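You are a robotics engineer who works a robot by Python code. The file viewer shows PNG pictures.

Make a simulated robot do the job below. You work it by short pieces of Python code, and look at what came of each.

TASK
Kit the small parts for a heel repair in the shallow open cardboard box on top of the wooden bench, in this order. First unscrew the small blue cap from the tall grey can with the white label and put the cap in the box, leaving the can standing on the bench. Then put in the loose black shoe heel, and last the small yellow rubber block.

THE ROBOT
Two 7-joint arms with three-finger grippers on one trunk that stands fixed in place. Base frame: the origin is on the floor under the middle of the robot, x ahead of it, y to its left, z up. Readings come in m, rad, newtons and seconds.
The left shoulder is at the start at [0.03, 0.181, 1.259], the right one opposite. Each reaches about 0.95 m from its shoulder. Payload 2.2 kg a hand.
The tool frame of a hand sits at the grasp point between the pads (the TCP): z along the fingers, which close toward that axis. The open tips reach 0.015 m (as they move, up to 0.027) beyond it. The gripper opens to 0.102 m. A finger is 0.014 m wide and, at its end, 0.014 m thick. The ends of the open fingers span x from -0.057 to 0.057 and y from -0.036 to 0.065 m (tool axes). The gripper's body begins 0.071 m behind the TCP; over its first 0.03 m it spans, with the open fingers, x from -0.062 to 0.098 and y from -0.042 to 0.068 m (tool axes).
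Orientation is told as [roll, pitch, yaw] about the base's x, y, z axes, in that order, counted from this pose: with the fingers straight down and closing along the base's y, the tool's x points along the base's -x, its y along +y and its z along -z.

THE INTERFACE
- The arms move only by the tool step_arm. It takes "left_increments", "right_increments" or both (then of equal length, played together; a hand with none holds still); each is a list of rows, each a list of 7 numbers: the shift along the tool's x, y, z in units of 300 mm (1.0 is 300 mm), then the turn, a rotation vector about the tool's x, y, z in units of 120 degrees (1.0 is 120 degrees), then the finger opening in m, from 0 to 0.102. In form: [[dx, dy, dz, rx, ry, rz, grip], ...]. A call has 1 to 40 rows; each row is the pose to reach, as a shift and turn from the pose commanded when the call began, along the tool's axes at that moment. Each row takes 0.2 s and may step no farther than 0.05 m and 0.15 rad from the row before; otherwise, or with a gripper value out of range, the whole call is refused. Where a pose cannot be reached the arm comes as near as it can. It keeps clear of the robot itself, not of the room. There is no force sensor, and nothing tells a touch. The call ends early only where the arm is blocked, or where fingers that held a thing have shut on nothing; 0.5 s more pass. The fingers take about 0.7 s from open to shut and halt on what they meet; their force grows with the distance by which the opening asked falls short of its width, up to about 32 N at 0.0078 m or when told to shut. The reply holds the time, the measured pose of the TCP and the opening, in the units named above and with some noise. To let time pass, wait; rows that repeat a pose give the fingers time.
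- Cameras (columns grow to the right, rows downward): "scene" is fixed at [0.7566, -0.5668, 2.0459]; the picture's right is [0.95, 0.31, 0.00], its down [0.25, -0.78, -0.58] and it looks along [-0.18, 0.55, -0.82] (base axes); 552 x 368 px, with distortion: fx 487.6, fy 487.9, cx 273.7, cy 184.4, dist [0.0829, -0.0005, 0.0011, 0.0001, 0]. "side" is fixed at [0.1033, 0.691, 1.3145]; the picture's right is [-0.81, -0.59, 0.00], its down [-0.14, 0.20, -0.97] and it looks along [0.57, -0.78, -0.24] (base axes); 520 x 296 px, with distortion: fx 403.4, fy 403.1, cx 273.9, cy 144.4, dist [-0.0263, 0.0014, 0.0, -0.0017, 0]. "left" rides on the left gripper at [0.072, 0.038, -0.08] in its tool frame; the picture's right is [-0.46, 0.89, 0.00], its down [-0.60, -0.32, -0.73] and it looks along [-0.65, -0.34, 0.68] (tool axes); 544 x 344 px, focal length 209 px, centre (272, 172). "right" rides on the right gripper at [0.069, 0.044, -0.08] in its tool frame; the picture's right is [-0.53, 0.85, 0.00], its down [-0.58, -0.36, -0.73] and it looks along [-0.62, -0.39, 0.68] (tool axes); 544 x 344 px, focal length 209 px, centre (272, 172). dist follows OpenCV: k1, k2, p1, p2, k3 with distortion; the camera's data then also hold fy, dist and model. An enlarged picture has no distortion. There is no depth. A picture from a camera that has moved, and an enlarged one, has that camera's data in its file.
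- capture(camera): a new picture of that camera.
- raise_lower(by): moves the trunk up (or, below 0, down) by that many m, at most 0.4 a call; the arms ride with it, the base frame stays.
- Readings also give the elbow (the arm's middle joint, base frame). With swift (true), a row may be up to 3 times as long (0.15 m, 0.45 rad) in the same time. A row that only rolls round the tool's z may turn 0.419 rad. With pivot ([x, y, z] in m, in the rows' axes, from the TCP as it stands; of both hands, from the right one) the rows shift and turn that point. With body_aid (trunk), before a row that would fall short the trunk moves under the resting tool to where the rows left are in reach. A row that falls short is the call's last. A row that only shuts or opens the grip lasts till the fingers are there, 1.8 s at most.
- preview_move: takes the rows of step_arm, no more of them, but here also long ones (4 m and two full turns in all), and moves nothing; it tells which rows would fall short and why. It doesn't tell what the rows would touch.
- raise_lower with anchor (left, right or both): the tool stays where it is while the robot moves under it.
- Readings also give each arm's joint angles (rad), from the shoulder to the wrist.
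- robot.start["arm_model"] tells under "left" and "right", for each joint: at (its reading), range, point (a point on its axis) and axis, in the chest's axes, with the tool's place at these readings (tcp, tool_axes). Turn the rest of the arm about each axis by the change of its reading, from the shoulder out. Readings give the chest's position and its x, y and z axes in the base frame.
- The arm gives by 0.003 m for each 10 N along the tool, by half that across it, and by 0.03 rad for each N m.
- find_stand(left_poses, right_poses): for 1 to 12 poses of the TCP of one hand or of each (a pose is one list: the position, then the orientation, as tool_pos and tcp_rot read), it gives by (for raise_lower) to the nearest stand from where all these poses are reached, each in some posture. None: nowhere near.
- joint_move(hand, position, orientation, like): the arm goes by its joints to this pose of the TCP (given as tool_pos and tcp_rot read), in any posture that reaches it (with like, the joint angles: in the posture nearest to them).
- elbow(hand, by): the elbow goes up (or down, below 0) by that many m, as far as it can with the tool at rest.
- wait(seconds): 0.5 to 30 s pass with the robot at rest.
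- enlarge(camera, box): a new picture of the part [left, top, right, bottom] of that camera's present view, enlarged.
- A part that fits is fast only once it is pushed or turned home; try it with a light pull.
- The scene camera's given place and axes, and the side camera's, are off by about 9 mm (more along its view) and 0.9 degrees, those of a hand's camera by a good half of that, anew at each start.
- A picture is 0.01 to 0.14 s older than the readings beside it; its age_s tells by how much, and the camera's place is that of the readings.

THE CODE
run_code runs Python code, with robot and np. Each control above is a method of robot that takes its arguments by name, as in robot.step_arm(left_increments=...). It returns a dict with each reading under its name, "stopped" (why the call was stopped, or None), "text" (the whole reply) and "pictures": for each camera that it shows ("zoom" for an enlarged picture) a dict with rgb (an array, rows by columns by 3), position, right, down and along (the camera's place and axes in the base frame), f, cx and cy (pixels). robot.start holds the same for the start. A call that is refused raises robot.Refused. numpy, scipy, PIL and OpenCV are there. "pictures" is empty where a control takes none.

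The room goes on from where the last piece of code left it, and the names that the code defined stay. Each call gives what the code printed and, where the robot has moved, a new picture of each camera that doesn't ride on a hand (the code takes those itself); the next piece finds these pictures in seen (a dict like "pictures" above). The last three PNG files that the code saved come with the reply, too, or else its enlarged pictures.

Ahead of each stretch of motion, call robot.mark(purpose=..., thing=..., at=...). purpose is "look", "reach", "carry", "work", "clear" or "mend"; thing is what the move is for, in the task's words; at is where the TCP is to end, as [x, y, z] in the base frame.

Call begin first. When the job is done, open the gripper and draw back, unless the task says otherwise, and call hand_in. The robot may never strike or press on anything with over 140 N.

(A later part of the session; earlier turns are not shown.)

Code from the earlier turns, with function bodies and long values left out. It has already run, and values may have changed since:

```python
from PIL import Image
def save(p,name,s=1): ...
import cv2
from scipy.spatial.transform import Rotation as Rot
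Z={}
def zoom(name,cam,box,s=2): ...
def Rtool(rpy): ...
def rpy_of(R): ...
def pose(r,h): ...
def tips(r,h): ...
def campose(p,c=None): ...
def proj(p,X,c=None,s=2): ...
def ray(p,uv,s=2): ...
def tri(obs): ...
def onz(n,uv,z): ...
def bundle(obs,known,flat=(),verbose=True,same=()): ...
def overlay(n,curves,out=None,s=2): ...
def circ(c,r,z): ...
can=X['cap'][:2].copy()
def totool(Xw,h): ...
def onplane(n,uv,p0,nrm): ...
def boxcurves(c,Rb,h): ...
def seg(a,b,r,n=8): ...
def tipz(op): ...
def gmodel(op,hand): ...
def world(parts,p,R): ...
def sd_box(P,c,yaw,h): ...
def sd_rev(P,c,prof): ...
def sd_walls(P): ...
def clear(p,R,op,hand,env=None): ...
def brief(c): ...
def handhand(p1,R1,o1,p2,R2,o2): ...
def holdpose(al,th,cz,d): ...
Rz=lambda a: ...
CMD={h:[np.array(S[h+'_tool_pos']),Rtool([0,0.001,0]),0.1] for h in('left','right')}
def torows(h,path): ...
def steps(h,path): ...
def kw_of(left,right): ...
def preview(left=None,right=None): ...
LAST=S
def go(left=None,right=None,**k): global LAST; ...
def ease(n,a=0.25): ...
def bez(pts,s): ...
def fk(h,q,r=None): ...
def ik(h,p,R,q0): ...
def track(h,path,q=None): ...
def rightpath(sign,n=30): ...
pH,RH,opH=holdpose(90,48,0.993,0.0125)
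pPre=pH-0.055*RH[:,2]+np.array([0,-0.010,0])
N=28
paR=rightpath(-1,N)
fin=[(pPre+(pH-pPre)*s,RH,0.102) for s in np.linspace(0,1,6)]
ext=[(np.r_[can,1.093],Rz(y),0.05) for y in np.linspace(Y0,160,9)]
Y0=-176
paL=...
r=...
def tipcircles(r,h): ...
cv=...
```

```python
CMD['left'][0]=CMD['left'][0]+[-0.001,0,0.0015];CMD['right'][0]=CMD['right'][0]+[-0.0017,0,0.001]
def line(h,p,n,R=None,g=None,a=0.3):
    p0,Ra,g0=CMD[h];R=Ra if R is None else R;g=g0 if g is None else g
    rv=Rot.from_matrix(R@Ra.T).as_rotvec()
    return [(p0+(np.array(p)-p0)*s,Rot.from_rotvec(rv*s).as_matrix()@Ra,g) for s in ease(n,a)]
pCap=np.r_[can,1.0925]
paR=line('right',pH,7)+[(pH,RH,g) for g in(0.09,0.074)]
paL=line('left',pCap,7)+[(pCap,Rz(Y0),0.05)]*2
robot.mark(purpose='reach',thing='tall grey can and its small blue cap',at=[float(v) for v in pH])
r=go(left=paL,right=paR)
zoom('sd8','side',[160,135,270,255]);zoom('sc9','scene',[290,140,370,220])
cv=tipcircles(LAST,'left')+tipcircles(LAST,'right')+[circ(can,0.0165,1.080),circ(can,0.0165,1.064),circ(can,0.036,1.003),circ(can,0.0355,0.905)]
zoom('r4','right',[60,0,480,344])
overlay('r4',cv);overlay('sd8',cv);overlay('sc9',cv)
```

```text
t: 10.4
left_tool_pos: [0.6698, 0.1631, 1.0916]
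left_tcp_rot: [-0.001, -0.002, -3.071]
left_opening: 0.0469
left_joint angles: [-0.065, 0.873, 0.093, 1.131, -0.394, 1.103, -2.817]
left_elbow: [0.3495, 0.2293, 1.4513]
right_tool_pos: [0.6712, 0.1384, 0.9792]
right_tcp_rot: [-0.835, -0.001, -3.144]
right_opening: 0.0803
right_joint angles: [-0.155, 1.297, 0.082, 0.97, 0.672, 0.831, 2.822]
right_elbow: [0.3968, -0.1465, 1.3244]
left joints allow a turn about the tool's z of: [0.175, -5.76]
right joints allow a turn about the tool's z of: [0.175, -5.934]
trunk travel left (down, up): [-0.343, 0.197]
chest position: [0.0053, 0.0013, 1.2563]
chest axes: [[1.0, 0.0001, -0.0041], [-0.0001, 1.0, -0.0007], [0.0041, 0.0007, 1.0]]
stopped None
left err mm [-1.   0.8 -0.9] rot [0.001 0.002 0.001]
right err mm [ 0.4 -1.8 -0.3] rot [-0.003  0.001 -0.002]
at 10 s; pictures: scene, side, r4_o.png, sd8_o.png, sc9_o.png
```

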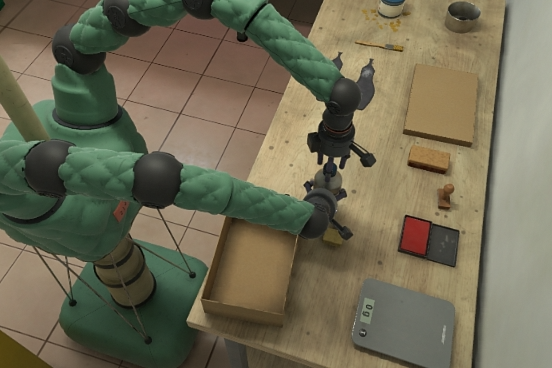

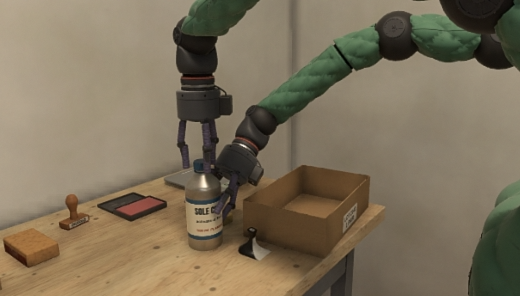

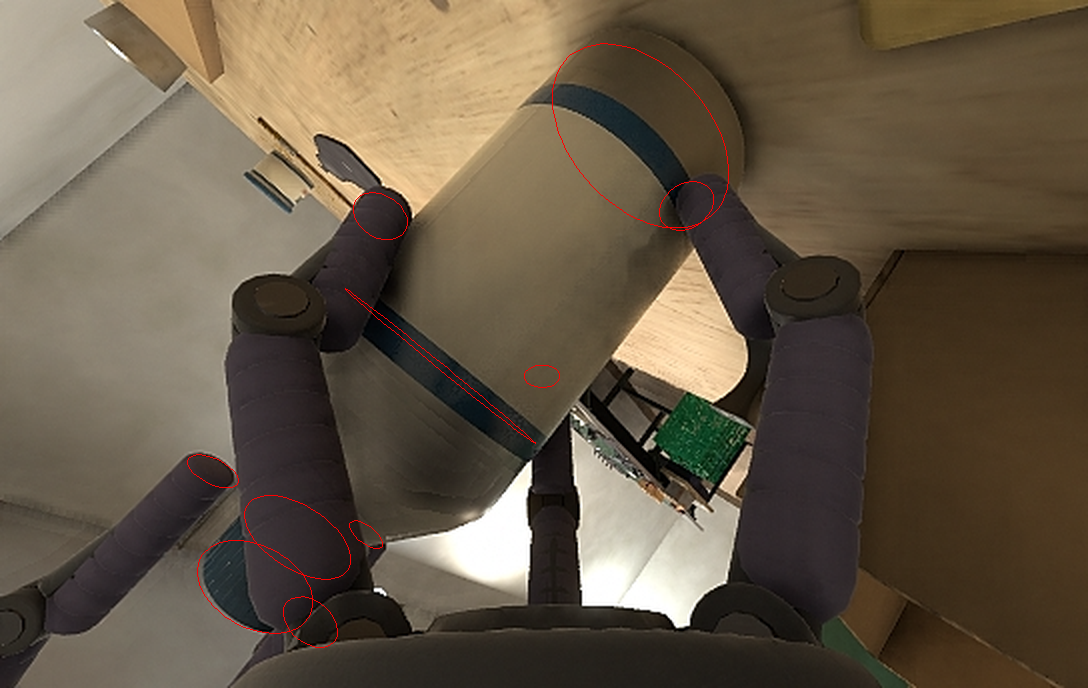

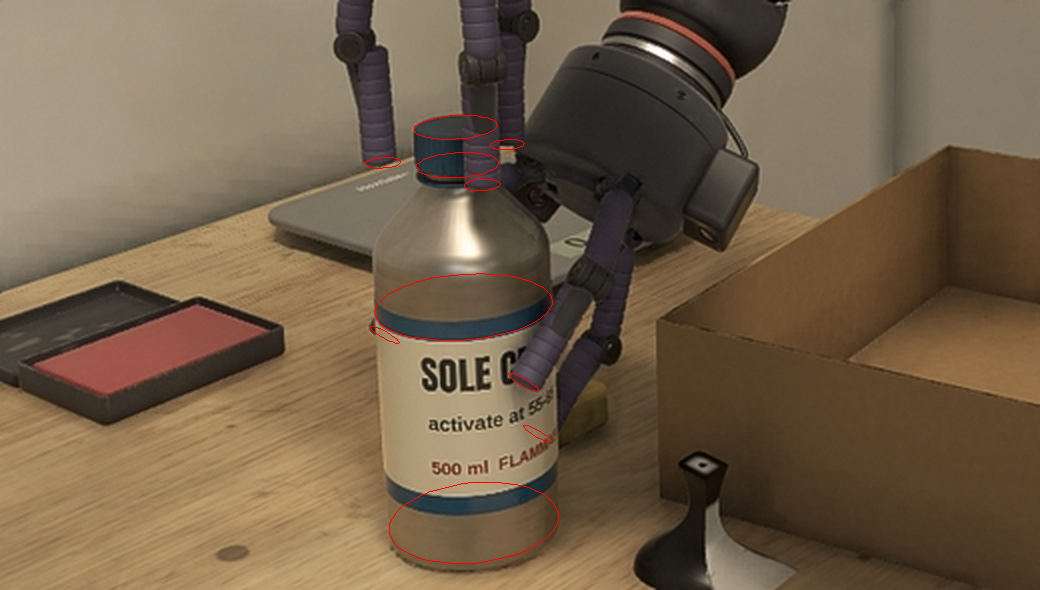

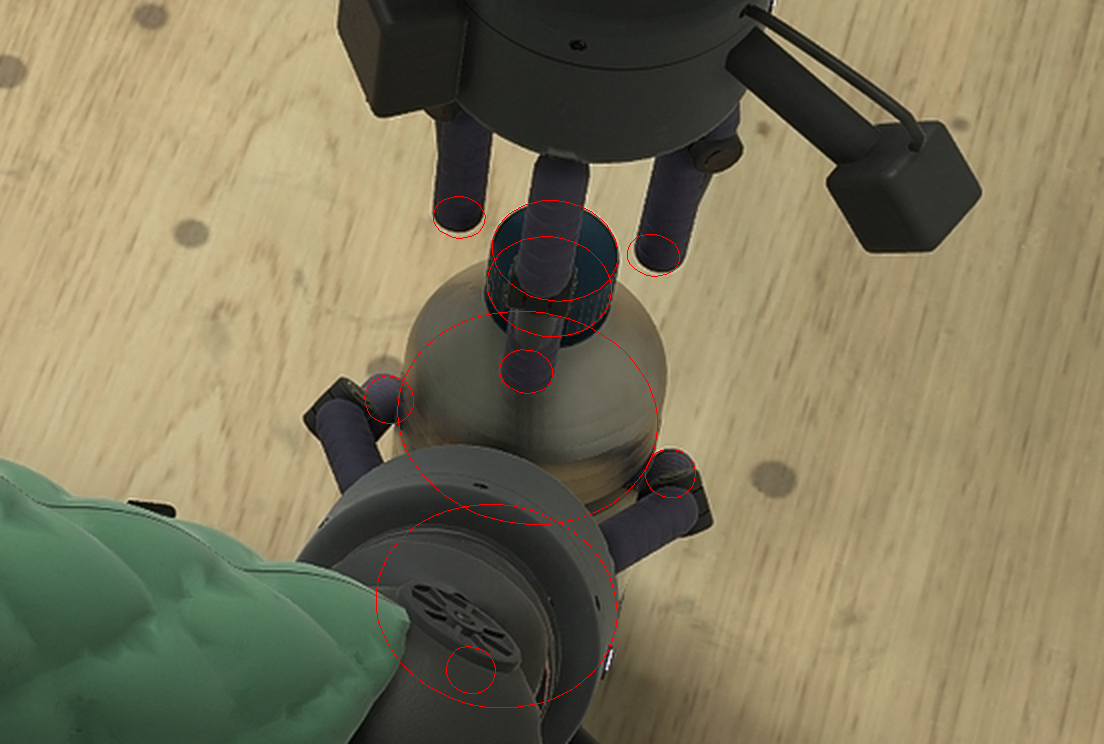

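```python
pCap=pCap+[0.0002,-0.0006,0.001]
robot.mark(purpose='work',thing='small blue cap',at=[float(v) for v in pCap])
r=go(left=[(pCap,Rz(Y0),0.04),(pCap,Rz(Y0),0.02)])
zoom('l5','left',[215,110,345,230]);zoom('sd9','side',[175,145,235,195])
PITCH=0.003
def turn(y0,y1,n): return [(pCap+[0,0,PITCH*(y0+(y1-y0)*s-Y0)/360],Rz(y0+(y1-y0)*s),0.02) for s in ease(n,0.12)]
pa=turn(Y0,Y0+120,17);print(steps('left',pa))
if 0.027<r['left_opening']<0.037:
    r=go(left=pa)
    zoom('l6','left',[215,110,345,230]);zoom('sd10','side',[175,145,235,195]);zoom('sd11','side',[160,135,270,255])
def stack(names,out):
    ims=[Image.open(n+'.png') for n in names];W=max(i.width for i in ims);im=Image.new('RGB',(W,sum(i.height for i in ims)));y=0
    for i in ims: im.paste(i,(0,y));y+=i.height
    im.save(out)
stack(['l5','l6'],'m.png');stack(['sd9','sd10'],'n.png')
```

```text
t: 11.3
left_tool_pos: [0.6707, 0.1613, 1.0939]
left_tcp_rot: [-0.003, 0.001, -3.072]
left_opening: 0.0301
left_joint angles: [-0.068, 0.869, 0.093, 1.133, -0.398, 1.1, -2.812]
left_elbow: [0.3487, 0.2251, 1.4498]
right_tool_pos: [0.6713, 0.1383, 0.9792]
right_tcp_rot: [-0.835, -0.003, -3.142]
right_opening: 0.0803
right_joint angles: [-0.154, 1.299, 0.082, 0.969, 0.674, 0.833, 2.822]
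right_elbow: [0.3968, -0.1465, 1.3244]
left joints allow a turn about the tool's z of: [0.175, -5.76]
trunk travel left (down, up): [-0.343, 0.197]
chest position: [0.0054, 0.0013, 1.2562]
chest axes: [[1.0, 0.0, -0.0041], [0.0, 1.0, -0.0007], [0.0041, 0.0007, 1.0]]
stopped None
left err mm [-0.3 -0.4  0.4] rot [ 0.003 -0.001 -0.   ]
right err mm [ 0.5 -1.9 -0.3] rot [-0.003  0.003 -0.   ]
(np.float64(6.596881464049353e-05), 0.1381647622936641)
t: 15.2
left_tool_pos: [0.6696, 0.1614, 1.095]
left_tcp_rot: [0.003, 0.0, -0.974]
left_opening: 0.0301
left_joint angles: [-0.068, 0.829, 0.171, 1.086, -0.396, 1.107, -0.717]
left_elbow: [0.346, 0.2265, 1.4487]
right_tool_pos: [0.6709, 0.1384, 0.9793]
right_tcp_rot: [-0.831, 0.004, -3.138]
right_opening: 0.0803
right_joint angles: [-0.155, 1.295, 0.082, 0.972, 0.668, 0.829, 2.819]
right_elbow: [0.3975, -0.1441, 1.3231]
left joints allow a turn about the tool's z of: [2.269, -3.665]
trunk travel left (down, up): [-0.343, 0.197]
chest position: [0.0052, 0.001, 1.2563]
chest axes: [[1.0, 0.0, -0.0039], [0.0, 1.0, -0.0005], [0.0039, 0.0005, 1.0]]
stopped None
left err mm [-1.4 -0.3  0.5] rot [ 0.002 -0.002  0.003]
right err mm [ 0.1 -1.8 -0.2] rot [-0.007 -0.004  0.004]
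at 15 s; pictures: scene, side, sd11.png, m.png, n.png
```

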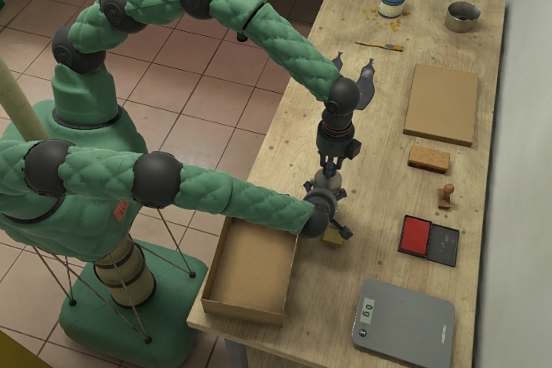

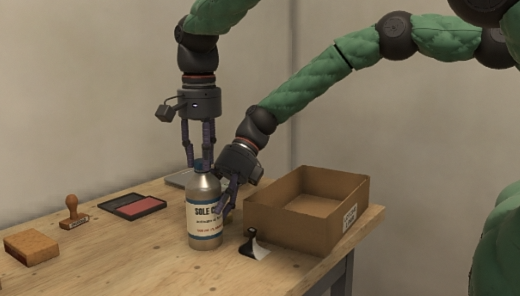

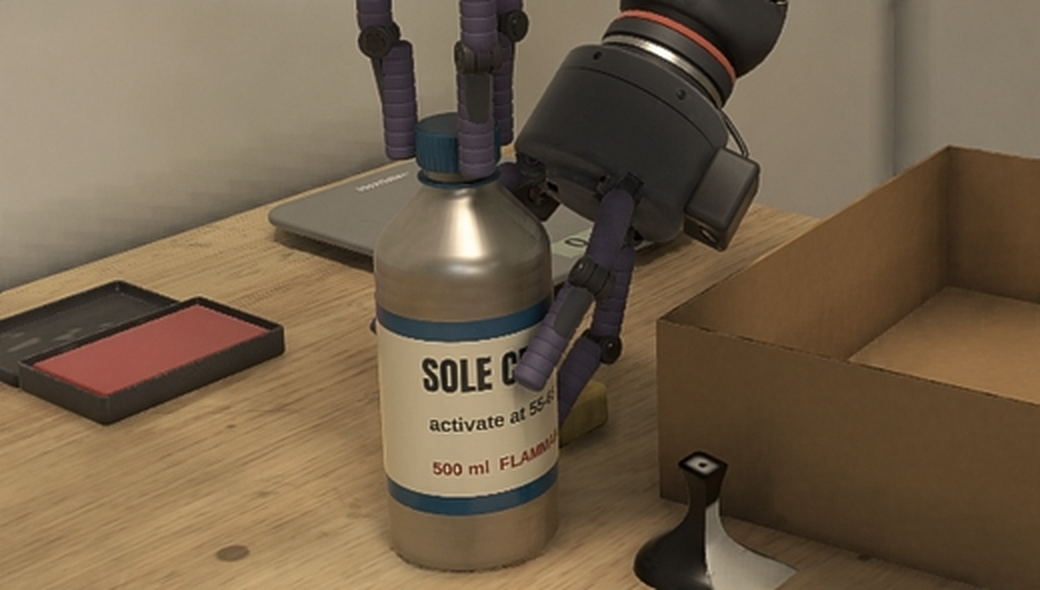

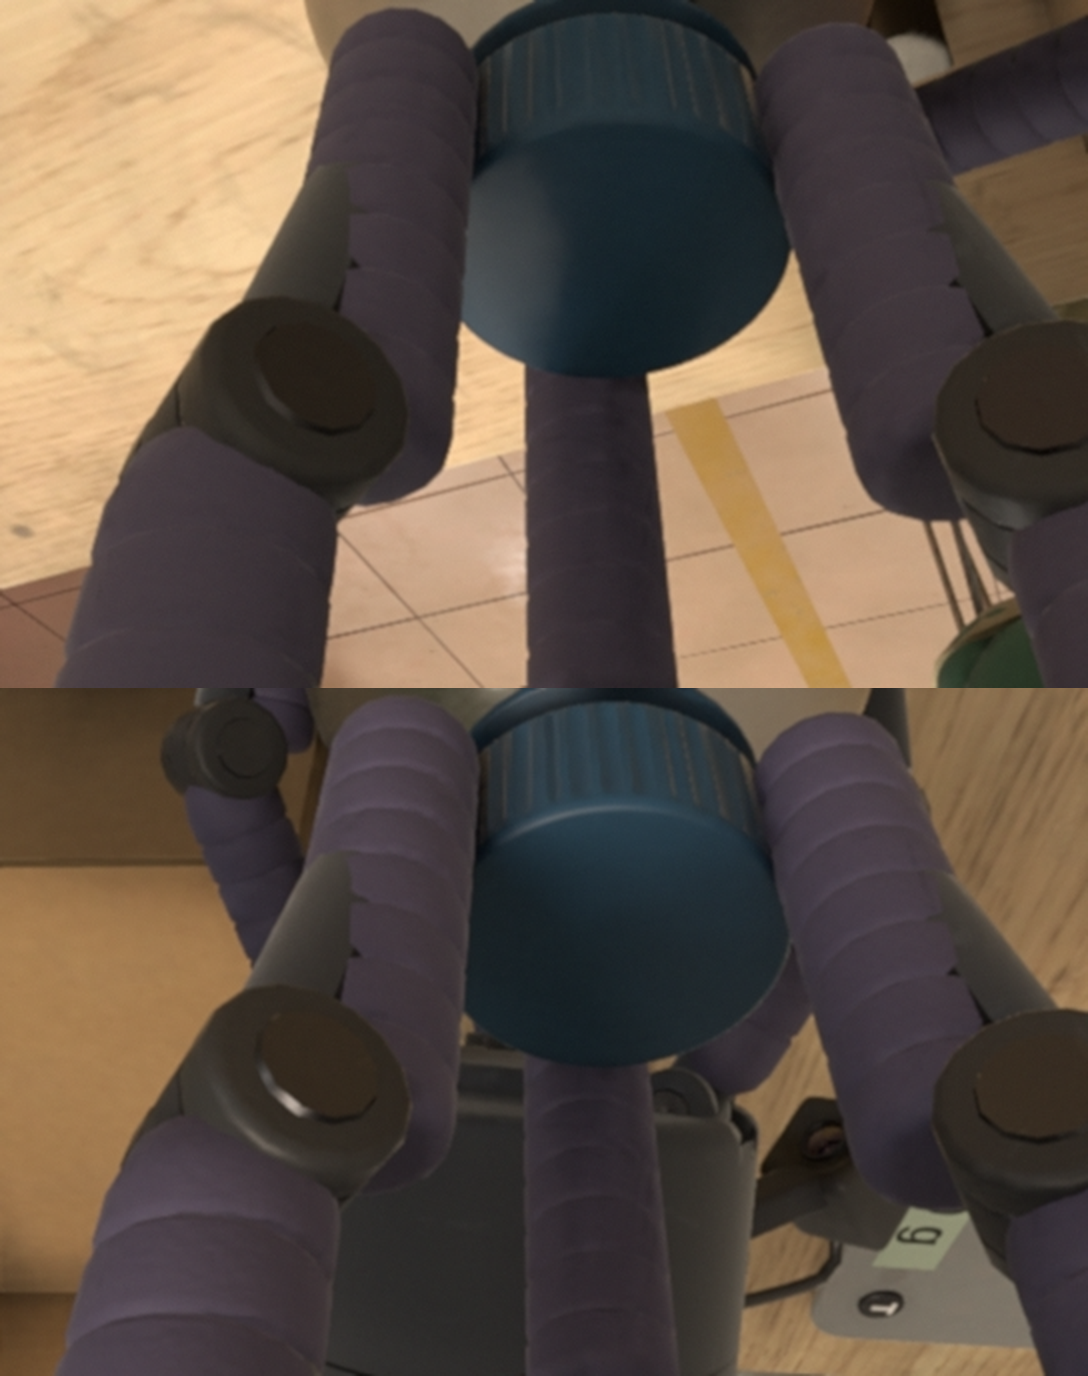

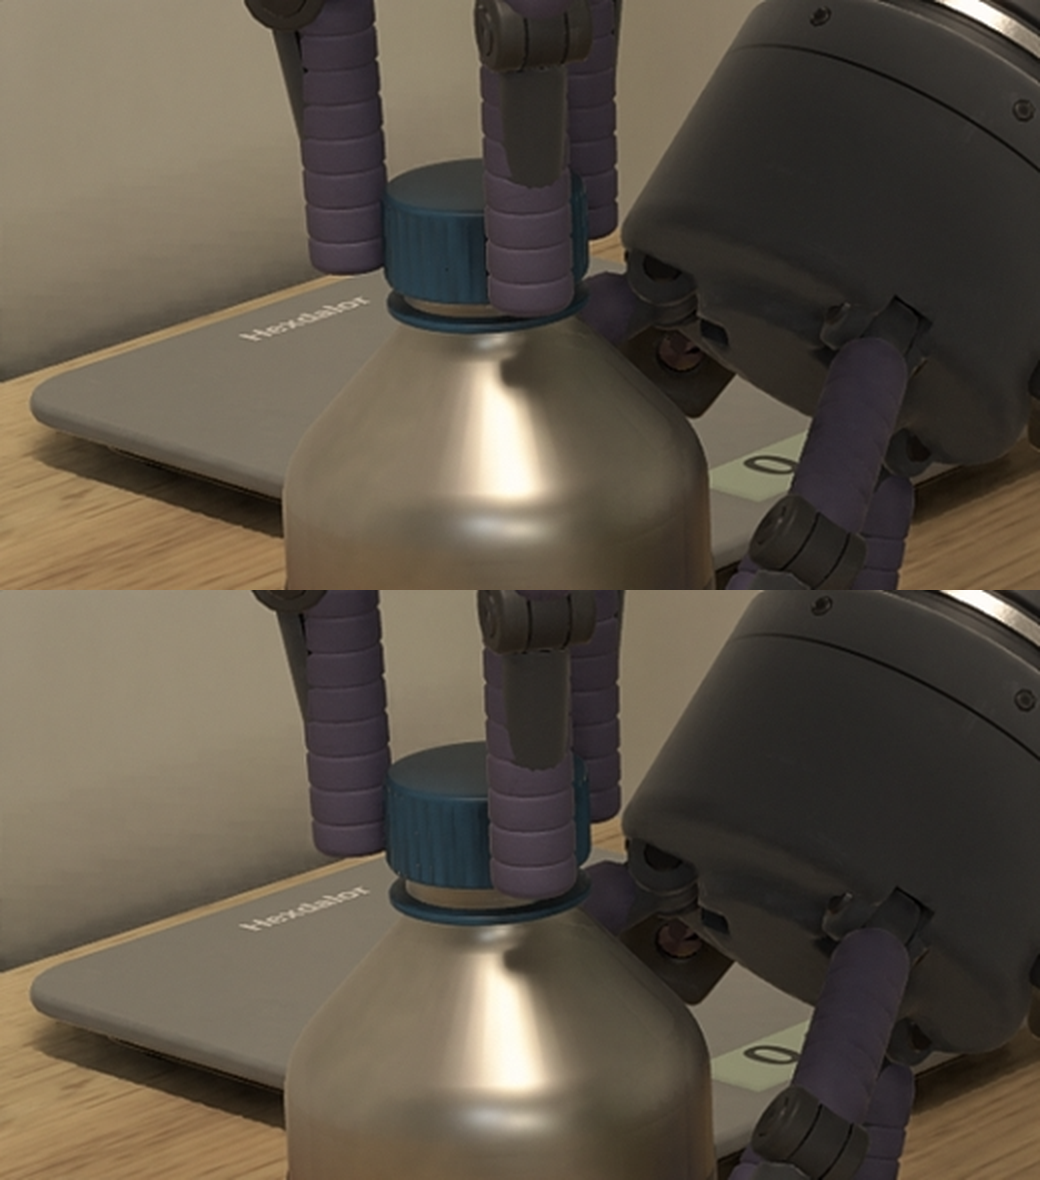

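```python
def torows(h,path):
    p0,Ra,_=CMD[h];out=[];prev=np.zeros(3)
    for p,R,g in path:
        v=Rot.from_matrix(Ra.T@R).as_rotvec();n=np.linalg.norm(v)
        if n>1e-6:
            w=v-v/n*2*np.pi
            if np.linalg.norm(w-prev)<np.linalg.norm(v-prev): v=w
        prev=v;out.append(list(map(float,np.r_[(p-p0)@Ra/0.3,v/np.radians(120),g])))
    return out
pa=turn(Y0+120,150,28);print(steps('left',pa))
r=go(left=pa)
zoom('sd12','side',[175,145,235,195]);zoom('l7','left',[215,90,345,210])
```

```text
(np.float64(6.875678240225724e-05), 0.1440038683191704)
t: 21.3
left_tool_pos: [0.6697, 0.1619, 1.096]
left_tcp_rot: [-0.002, 0.002, 2.615]
left_opening: 0.0301
left_joint angles: [-0.068, 0.808, 0.211, 1.061, -0.393, 1.11, 2.868]
left_elbow: [0.3439, 0.2274, 1.4472]
right_tool_pos: [0.6711, 0.1382, 0.9792]
right_tcp_rot: [-0.834, 0.001, -3.14]
right_opening: 0.0803
right_joint angles: [-0.155, 1.297, 0.082, 0.97, 0.672, 0.831, 2.82]
right_elbow: [0.3975, -0.1441, 1.3231]
left joints allow a turn about the tool's z of: [5.76, -0.175]
trunk travel left (down, up): [-0.343, 0.197]
chest position: [0.0053, 0.001, 1.2562]
chest axes: [[1.0, 0.0, -0.0041], [0.0, 1.0, -0.0005], [0.0041, 0.0005, 1.0]]
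stopped None
left err mm [-1.3  0.2 -0.2] rot [ 0.001 -0.003 -0.003]
right err mm [ 0.3 -2.  -0.3] rot [-0.004 -0.001  0.002]
at 21 s; pictures: scene, side, sd12.png, l7.png
```

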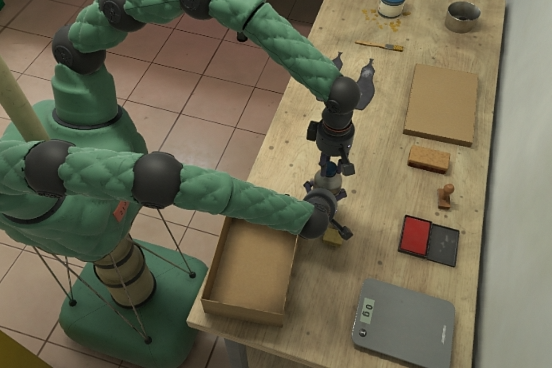

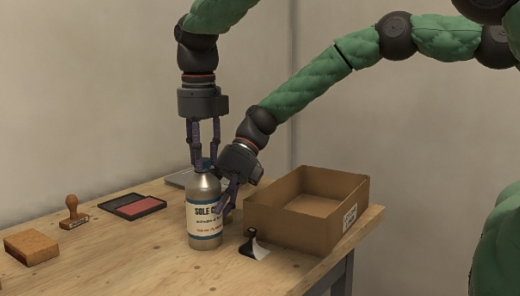

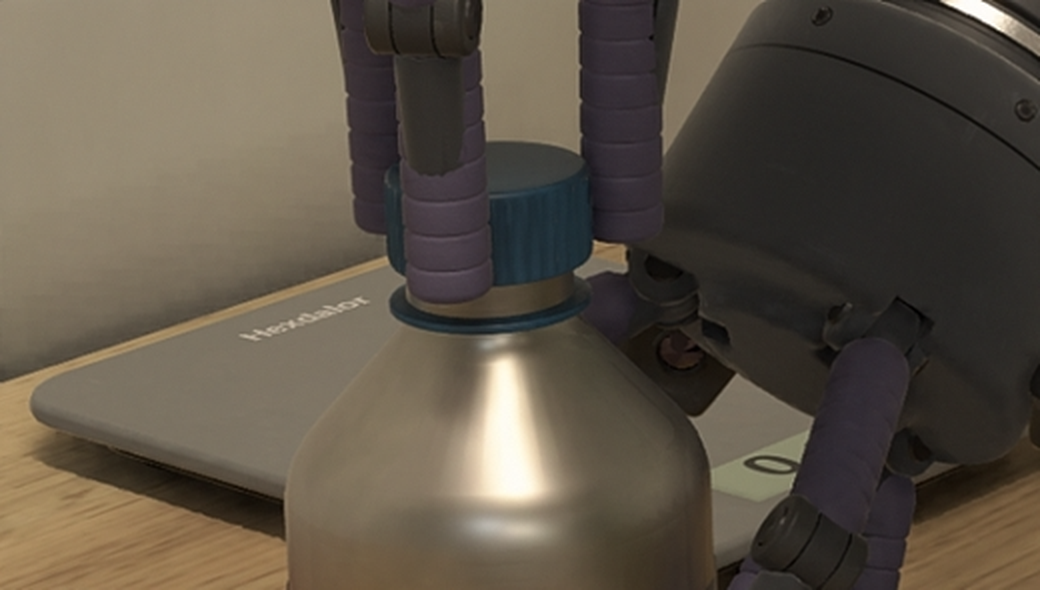

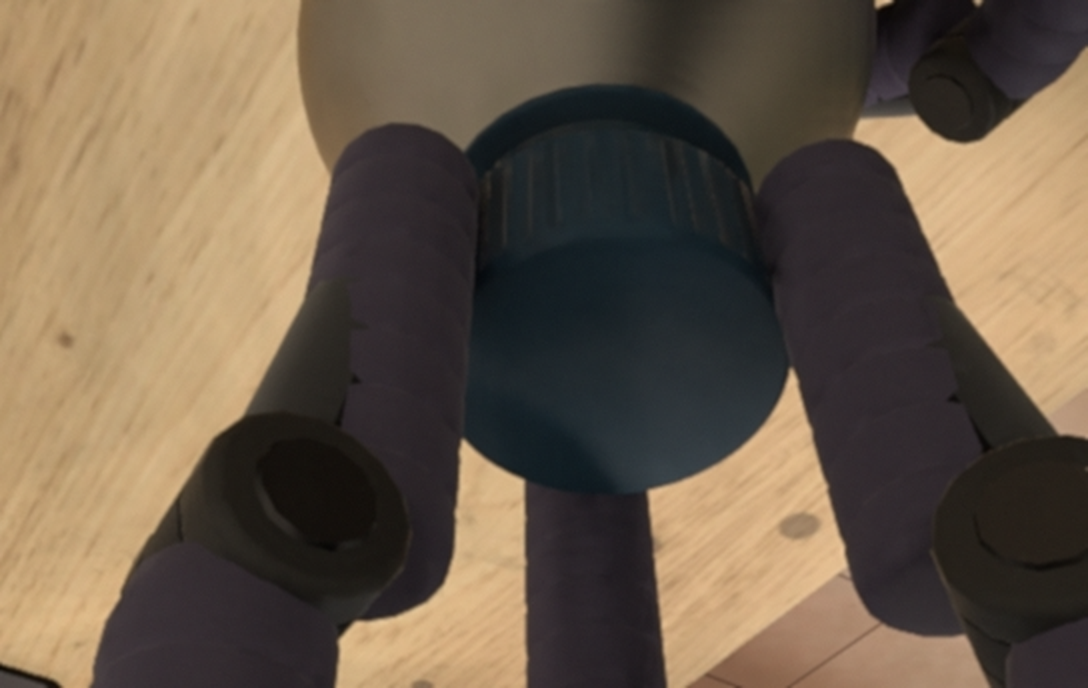

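```python
t=CMD['left'][0]+[0,0,0.004]
robot.mark(purpose='work',thing='small blue cap',at=[float(v) for v in t])
r=go(left=line('left',t,2))
zoom('sd13','side',[175,145,235,195])
```

```text
t: 22.2
left_tool_pos: [0.6703, 0.1609, 1.0997]
left_tcp_rot: [-0.001, 0.0, 2.614]
left_opening: 0.0301
left_joint angles: [-0.07, 0.805, 0.209, 1.059, -0.391, 1.119, 2.866]
left_elbow: [0.3438, 0.2277, 1.4519]
right_tool_pos: [0.6711, 0.1382, 0.9792]
right_tcp_rot: [-0.832, -0.001, -3.14]
right_opening: 0.0803
right_joint angles: [-0.155, 1.297, 0.082, 0.97, 0.67, 0.833, 2.824]
right_elbow: [0.3975, -0.1441, 1.3231]
left joints allow a turn about the tool's z of: [5.76, -0.175]
trunk travel left (down, up): [-0.343, 0.197]
chest position: [0.0055, 0.001, 1.2561]
chest axes: [[1.0, 0.0, -0.0042], [0.0, 1.0, -0.0005], [0.0042, 0.0005, 1.0]]
stopped None
left err mm [-0.7 -0.8 -0.5] rot [ 0.001 -0.001 -0.004]
right err mm [ 0.3 -2.  -0.3] rot [-0.006  0.001  0.002]
at 22 s; pictures: scene, side, sd13.png
```

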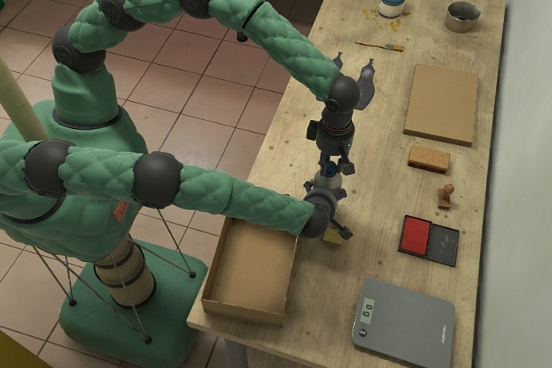

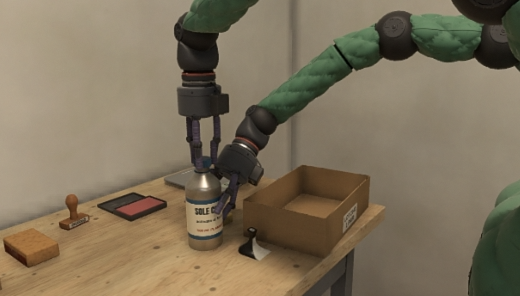

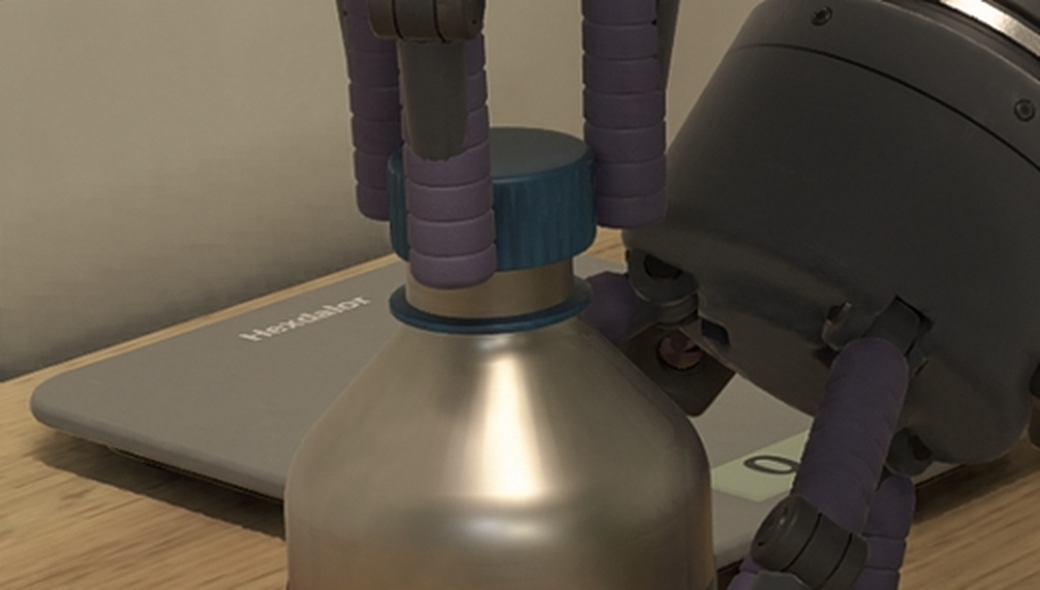

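```python
print('floor',tri(dict(sd2=(481,203),r2=(532,540))),tri(dict(r1=(440,148),sc2=(646,184))))
for uv in [(536,242),(678,258),(643,395),(496,378)]: print(onz('sc6',uv,0.948).round(4))
def armarm(ql,qr):
    def pts(h,q):
        p,R,J=fk(h,q);return np.r_[np.linspace(J[2],J[3],8),np.linspace(J[3],J[5],14),np.linspace(J[5],p-0.08*R[:,2],8)]
    return np.linalg.norm(pts('left',ql)[:,None]-pts('right',qr)[None],axis=2).min()-0.1
pUp=np.r_[CMD['left'][0][:2],1.135]
pDrop=np.array([0.555,-0.115,0.9335])
pPark=np.array([0.45,-0.40,1.15])
N=30
paR2=[(bez([pH,pH-0.11*RH[:,2]+[0,-0.015,0],pH-0.16*RH[:,2]+[0,-0.02,0.01],[0.62,-0.25,1.15],pPark],s),Rot.from_euler('z',-45*s**2,degrees=True).as_matrix()@Rot.from_euler('x',48*(1-s**2),degrees=True).as_matrix()@Rz(-180+45*s**2),0.102) for s in ease(20,0.3)]
paR2+= [paR2[-1]]*(N-len(paR2))
pAbove=pDrop+[0,0,0.02]
paL2=[(bez([pUp,pUp+[-0.01,0,0.035],[0.56,0.02,1.15],[0.555,-0.115,1.10],pAbove],s),Rz(150-56*min(1,s*1.15)),0.02) for s in ease(N,0.35)]
ql=track('left',paL2);qr=track('right',paR2)
for i in range(0,N,2): print(i,round(armarm(ql[i],qr[i]),3),round(handhand(*paL2[i],*paR2[i]),3),ql[i][6].round(2),qr[i][6].round(2),brief(clear(*paR2[i],'right',['box','can'])),brief(clear(paL2[i][0],paL2[i][1],0.03,'left',['box','can'])))
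print(steps('right',paR2))
r=preview(left=paL2,right=paR2)
```

```text
floor [ 0.65827364 -0.19185715  0.90207378] [0.620182   0.08473952 0.91227247]
[0.564  0.1368 0.948 ]
[0.5777 0.1392 0.948 ]
[0.579 0.123 0.948]
[0.5649 0.1205 0.948 ]
0 0.09 0.056 2.85 2.83 {'box': ('sbox', 19.2), 'can': ('f2', 7.2)} {'box': ('f1', 135.6), 'can': ('f3', 28.4)}
2 0.094 0.061 2.82 2.82 {'box': ('k1', 25.1), 'can': ('f2', 10.3)} {'box': ('f1', 137.9), 'can': ('f2', 31.5)}
4 0.098 0.073 2.78 2.81 {'box': ('k1', 23.5), 'can': ('f2', 31.5)} {'box': ('f1', 140.5), 'can': ('f2', 36.0)}
6 0.108 0.087 2.74 2.81 {'box': ('f1', 28.4), 'can': ('f2', 80.1)} {'box': ('f1', 141.5), 'can': ('f2', 40.6)}
8 0.127 0.095 2.69 2.82 {'box': ('f1', 48.6), 'can': ('f2', 143.1)} {'box': ('f1', 140.2), 'can': ('f3', 45.0)}
10 0.155 0.105 2.65 2.86 {'box': ('f1', 80.9), 'can': ('f2', 219.7)} {'box': ('f1', 137.7), 'can': ('f3', 58.6)}
12 0.193 0.13 2.62 2.92 {'box': ('f1', 117.6), 'can': ('f2', 309.7)} {'box': ('f2', 130.5), 'can': ('f3', 86.2)}
14 0.237 0.168 2.59 2.98 {'box': ('f3', 151.5), 'can': ('f2', 407.9)} {'box': ('f2', 119.7), 'can': ('f3', 121.4)}
16 0.261 0.19 2.55 3.01 {'box': ('f3', 189.0), 'can': ('f2', 482.8)} {'box': ('f2', 107.3), 'can': ('f3', 151.0)}
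18 0.258 0.187 2.51 3.01 {'box': ('f2', 211.5), 'can': ('f2', 522.5)} {'box': ('f2', 93.4), 'can': ('f3', 180.2)}
20 0.234 0.168 2.45 3.02 {'box': ('f2', 214.2), 'can': ('f2', 529.2)} {'box': ('f2', 80.5), 'can': ('k3', 202.4)}
22 0.216 0.159 2.39 3.02 {'box': ('f2', 214.2), 'can': ('f2', 529.2)} {'box': ('f1', 66.2), 'can': ('k3', 215.0)}
24 0.207 0.157 2.41 3.02 {'box': ('f2', 214.2), 'can': ('f2', 529.2)} {'box': ('k1', 60.2), 'can': ('k3', 222.8)}
26 0.206 0.162 2.42 3.02 {'box': ('f2', 214.2), 'can': ('f2', 529.2)} {'box': ('cam', 53.6), 'can': ('sbox', 222.1)}
28 0.207 0.168 2.42 3.02 {'box': ('f2', 214.2), 'can': ('f2', 529.2)} {'box': ('cam', 40.5), 'can': ('sbox', 221.6)}
(np.float64(0.05507806090220192), 0.09193300081018806)
every row is in reach
at 22 s; pictures: scene, side
```

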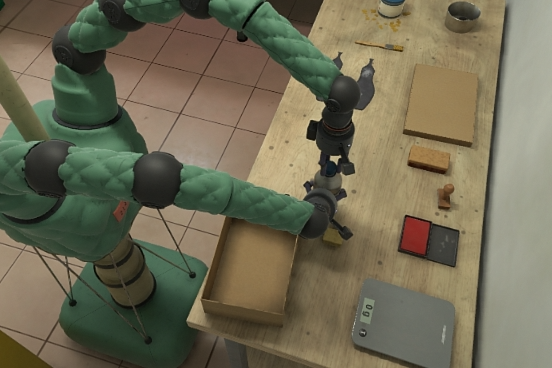

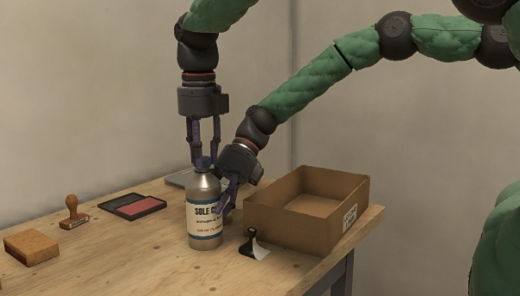

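```python
robot.mark(purpose='carry',thing='small blue cap',at=[float(v) for v in pUp])
r=go(left=line('left',pUp,5))
zoom('sd14','side',[160,125,270,255])
robot.mark(purpose='clear',thing='tall grey can',at=[float(v) for v in pH])
r=go(right=[(pH,RH,0.102)])
zoom('sd15','side',[160,125,270,255])
overlay('sd15',[circ(can,0.036,1.003),circ(can,0.0355,0.905)])
```

```text
t: 23.8
left_tool_pos: [0.6694, 0.1614, 1.1368]
left_tcp_rot: [-0.001, 0.0, 2.614]
left_opening: 0.0308
left_joint angles: [-0.091, 0.78, 0.183, 1.047, -0.379, 1.185, 2.857]
left_elbow: [0.3365, 0.2262, 1.4629]
right_tool_pos: [0.6713, 0.1383, 0.9792]
right_tcp_rot: [-0.832, -0.001, -3.142]
right_opening: 0.0803
right_joint angles: [-0.155, 1.297, 0.082, 0.97, 0.67, 0.833, 2.826]
right_elbow: [0.3991, -0.1471, 1.3248]
left joints allow a turn about the tool's z of: [5.76, -0.175]
trunk travel left (down, up): [-0.343, 0.197]
chest position: [0.0054, 0.001, 1.2561]
chest axes: [[1.0, 0.0, -0.0041], [0.0, 1.0, -0.0005], [0.0041, 0.0005, 1.0]]
stopped None
left err mm [-1.6 -0.3  1.8] rot [ 0.001 -0.001 -0.004]
right err mm [ 0.5 -1.9 -0.3] rot [-0.006  0.001 -0.   ]
t: 24.6
left_tool_pos: [0.6694, 0.1616, 1.1365]
left_tcp_rot: [-0.001, 0.0, 2.614]
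left_opening: 0.03
left_joint angles: [-0.091, 0.778, 0.183, 1.049, -0.379, 1.185, 2.857]
left_elbow: [0.3363, 0.2267, 1.4668]
right_tool_pos: [0.6718, 0.1398, 0.9782]
right_tcp_rot: [-0.831, -0.005, -3.141]
right_opening: 0.0992
right_joint angles: [-0.155, 1.3, 0.08, 0.967, 0.667, 0.833, 2.829]
right_elbow: [0.3991, -0.1471, 1.3248]
right joints allow a turn about the tool's z of: [0.175, -5.934]
trunk travel left (down, up): [-0.343, 0.197]
chest position: [0.0058, 0.0012, 1.2561]
chest axes: [[1.0, 0.0, -0.0045], [0.0, 1.0, -0.0006], [0.0045, 0.0006, 1.0]]
stopped None
left err mm [-1.6 -0.1  1.5] rot [ 0.001 -0.001 -0.004]
right err mm [ 1.  -0.4 -1.3] rot [-0.007  0.005  0.001]
at 25 s; pictures: scene, side, sd14.png, sd15.png, sd15_o.png
```

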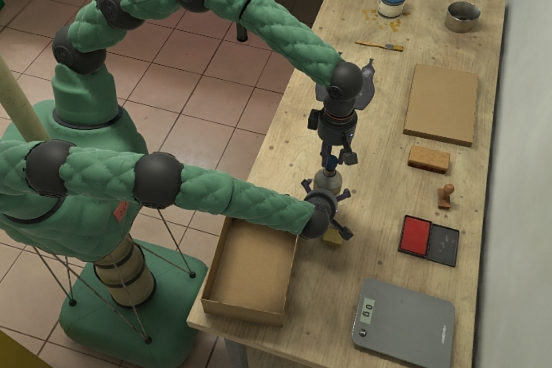

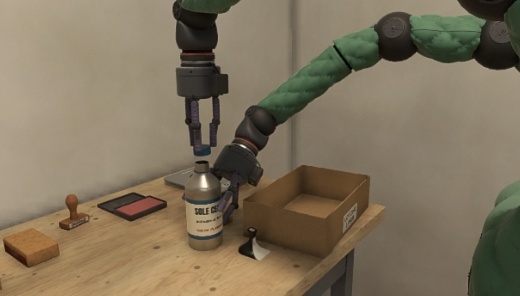

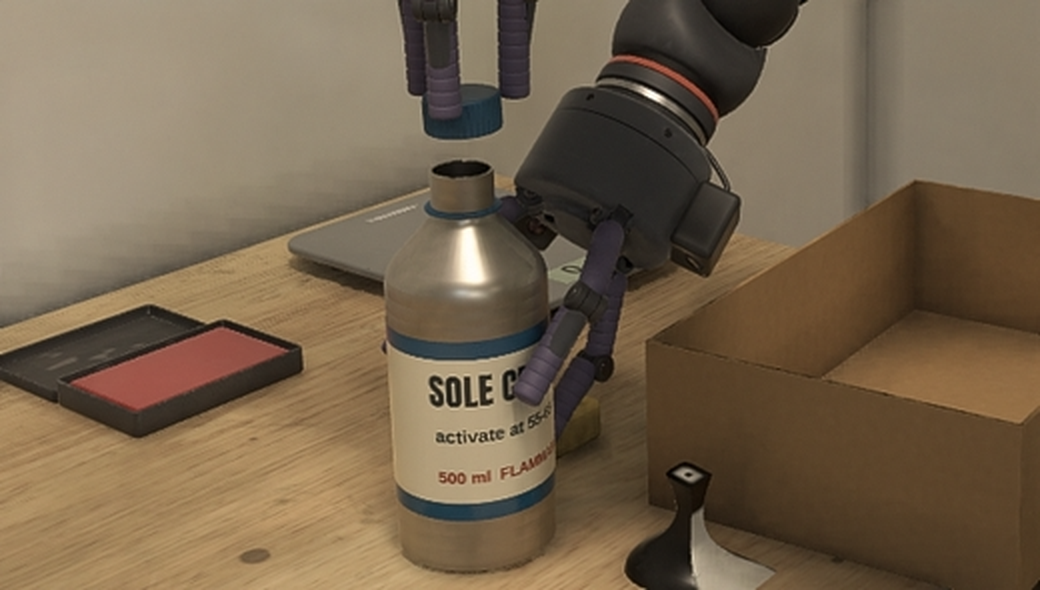

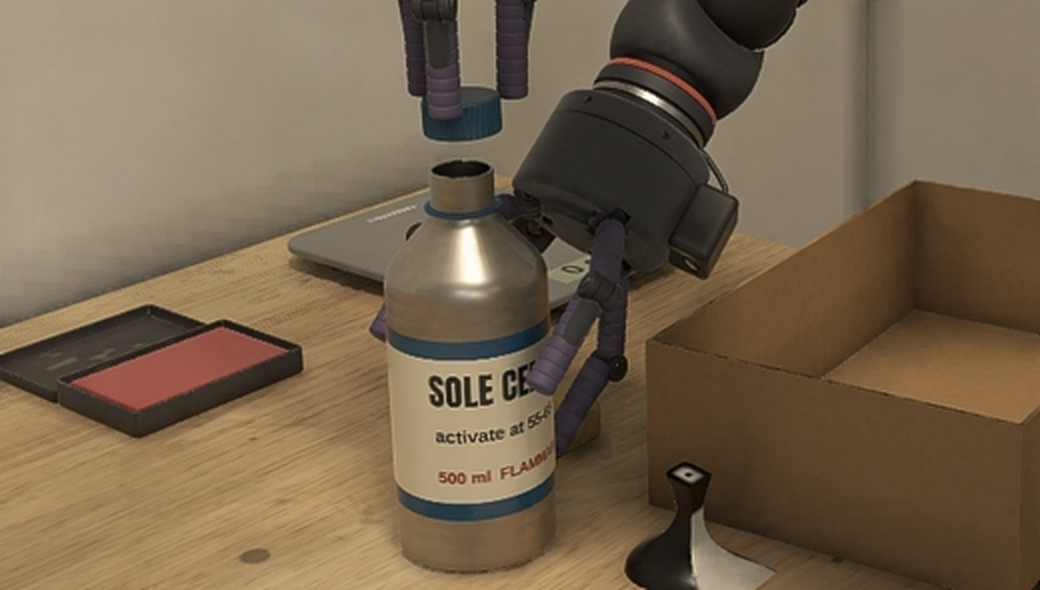

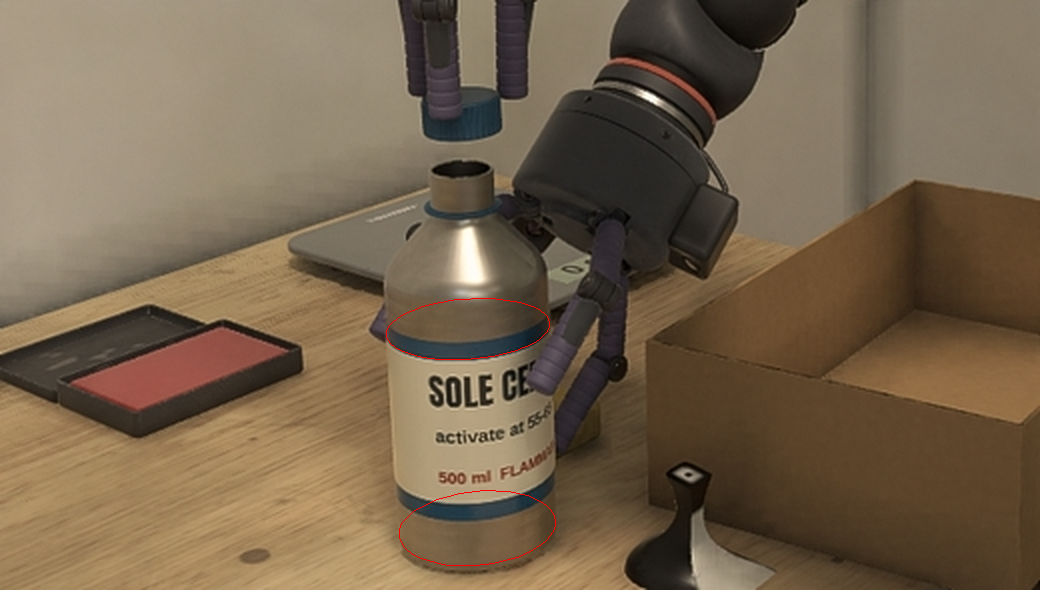

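```python
zoom('sd16','side',[178,135,228,175]);zoom('l8','left',[215,90,345,210]);zoom('r5','right',[0,150,300,344])
```

```text
at 25 s; pictures: sd16.png, l8.png, r5.png
```

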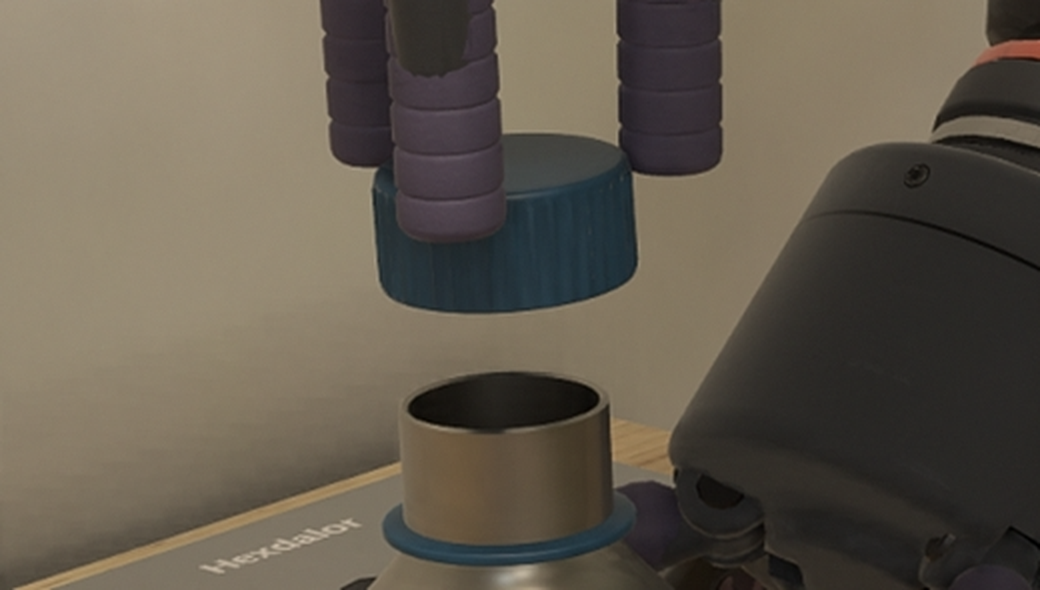

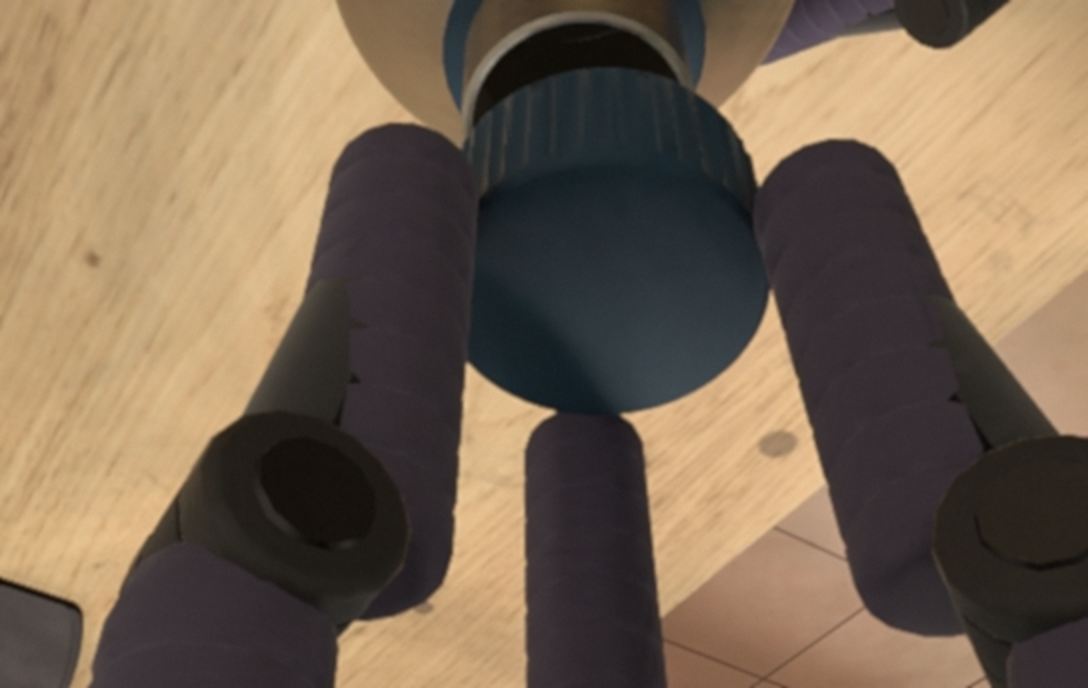

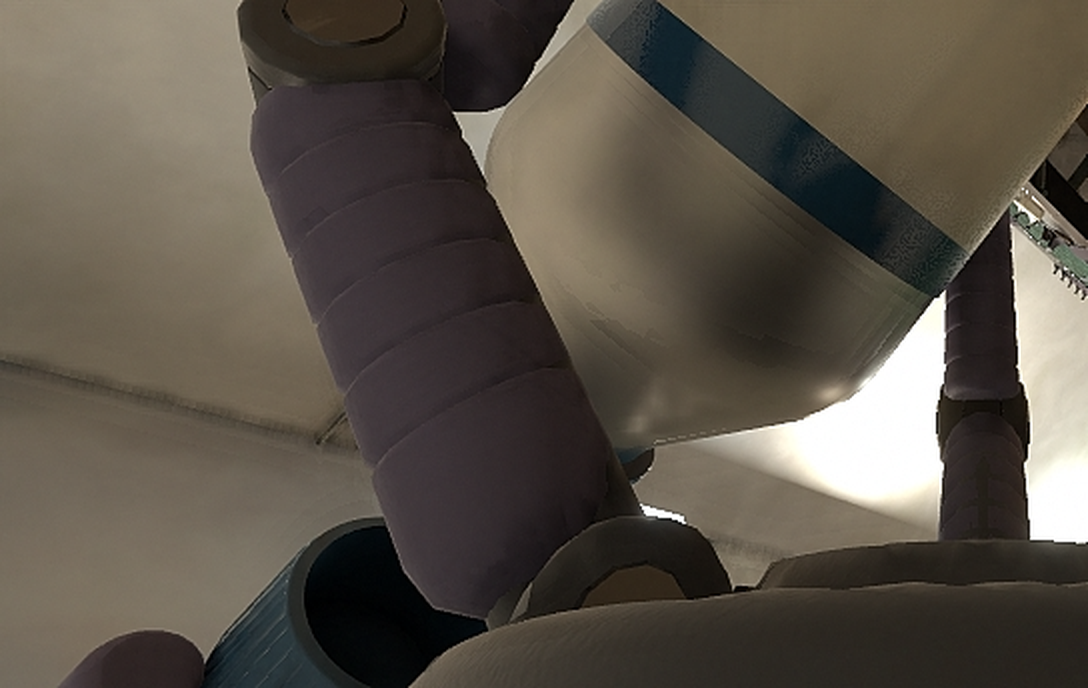

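```python
def capmask(n):
    a=np.asarray(Z[n]['rgb']).astype(float);return (a[...,2]-a[...,0]>14)&(a[...,1]-a[...,0]>8)
import time
zoom('sd17','side',[160,125,270,255])
for n in ['sd14','sd15','sd16','sd17']:
    m=capmask(n).astype(np.uint8);k,lab,st,ce=cv2.connectedComponentsWithStats(m)
    c=proj(Z[n],np.r_[can,1.103],s=1)
    i=min([j for j in range(1,k) if st[j,4]>50],key=lambda j:np.linalg.norm(ce[j]-c))
    o,d=ray(Z[n],ce[i]+0.5,s=1);t=((can-o[:2])@d[:2])/(d[:2]@d[:2]);print(n,st[i],(o+d*t).round(4),Z[n]['age_s'])
cc=np.array([0.6698,0.1615])
overlay('sd16',tipcircles(LAST,'left')+[circ(cc,0.0168,1.0965),circ(cc,0.0165,1.1125),circ(can,0.0138,1.078),circ(can,0.0165,1.061)])
zoom('sc10','scene',[305,145,355,190])
```

```text
sd14 [216  48  34  20 399] [0.6667 0.1579 1.0992] 0.131
sd15 [213  49  37  20 435] [0.6677 0.1589 1.0981] 0.132
sd16 [ 218   84   99   71 4469] [0.6659 0.1571 1.0981] 0.132
sd17 [213  50  37  19 433] [0.6677 0.1589 1.0981] 0.132
at 25 s; pictures: sd17.png, sd16_o.png, sc10.png
```

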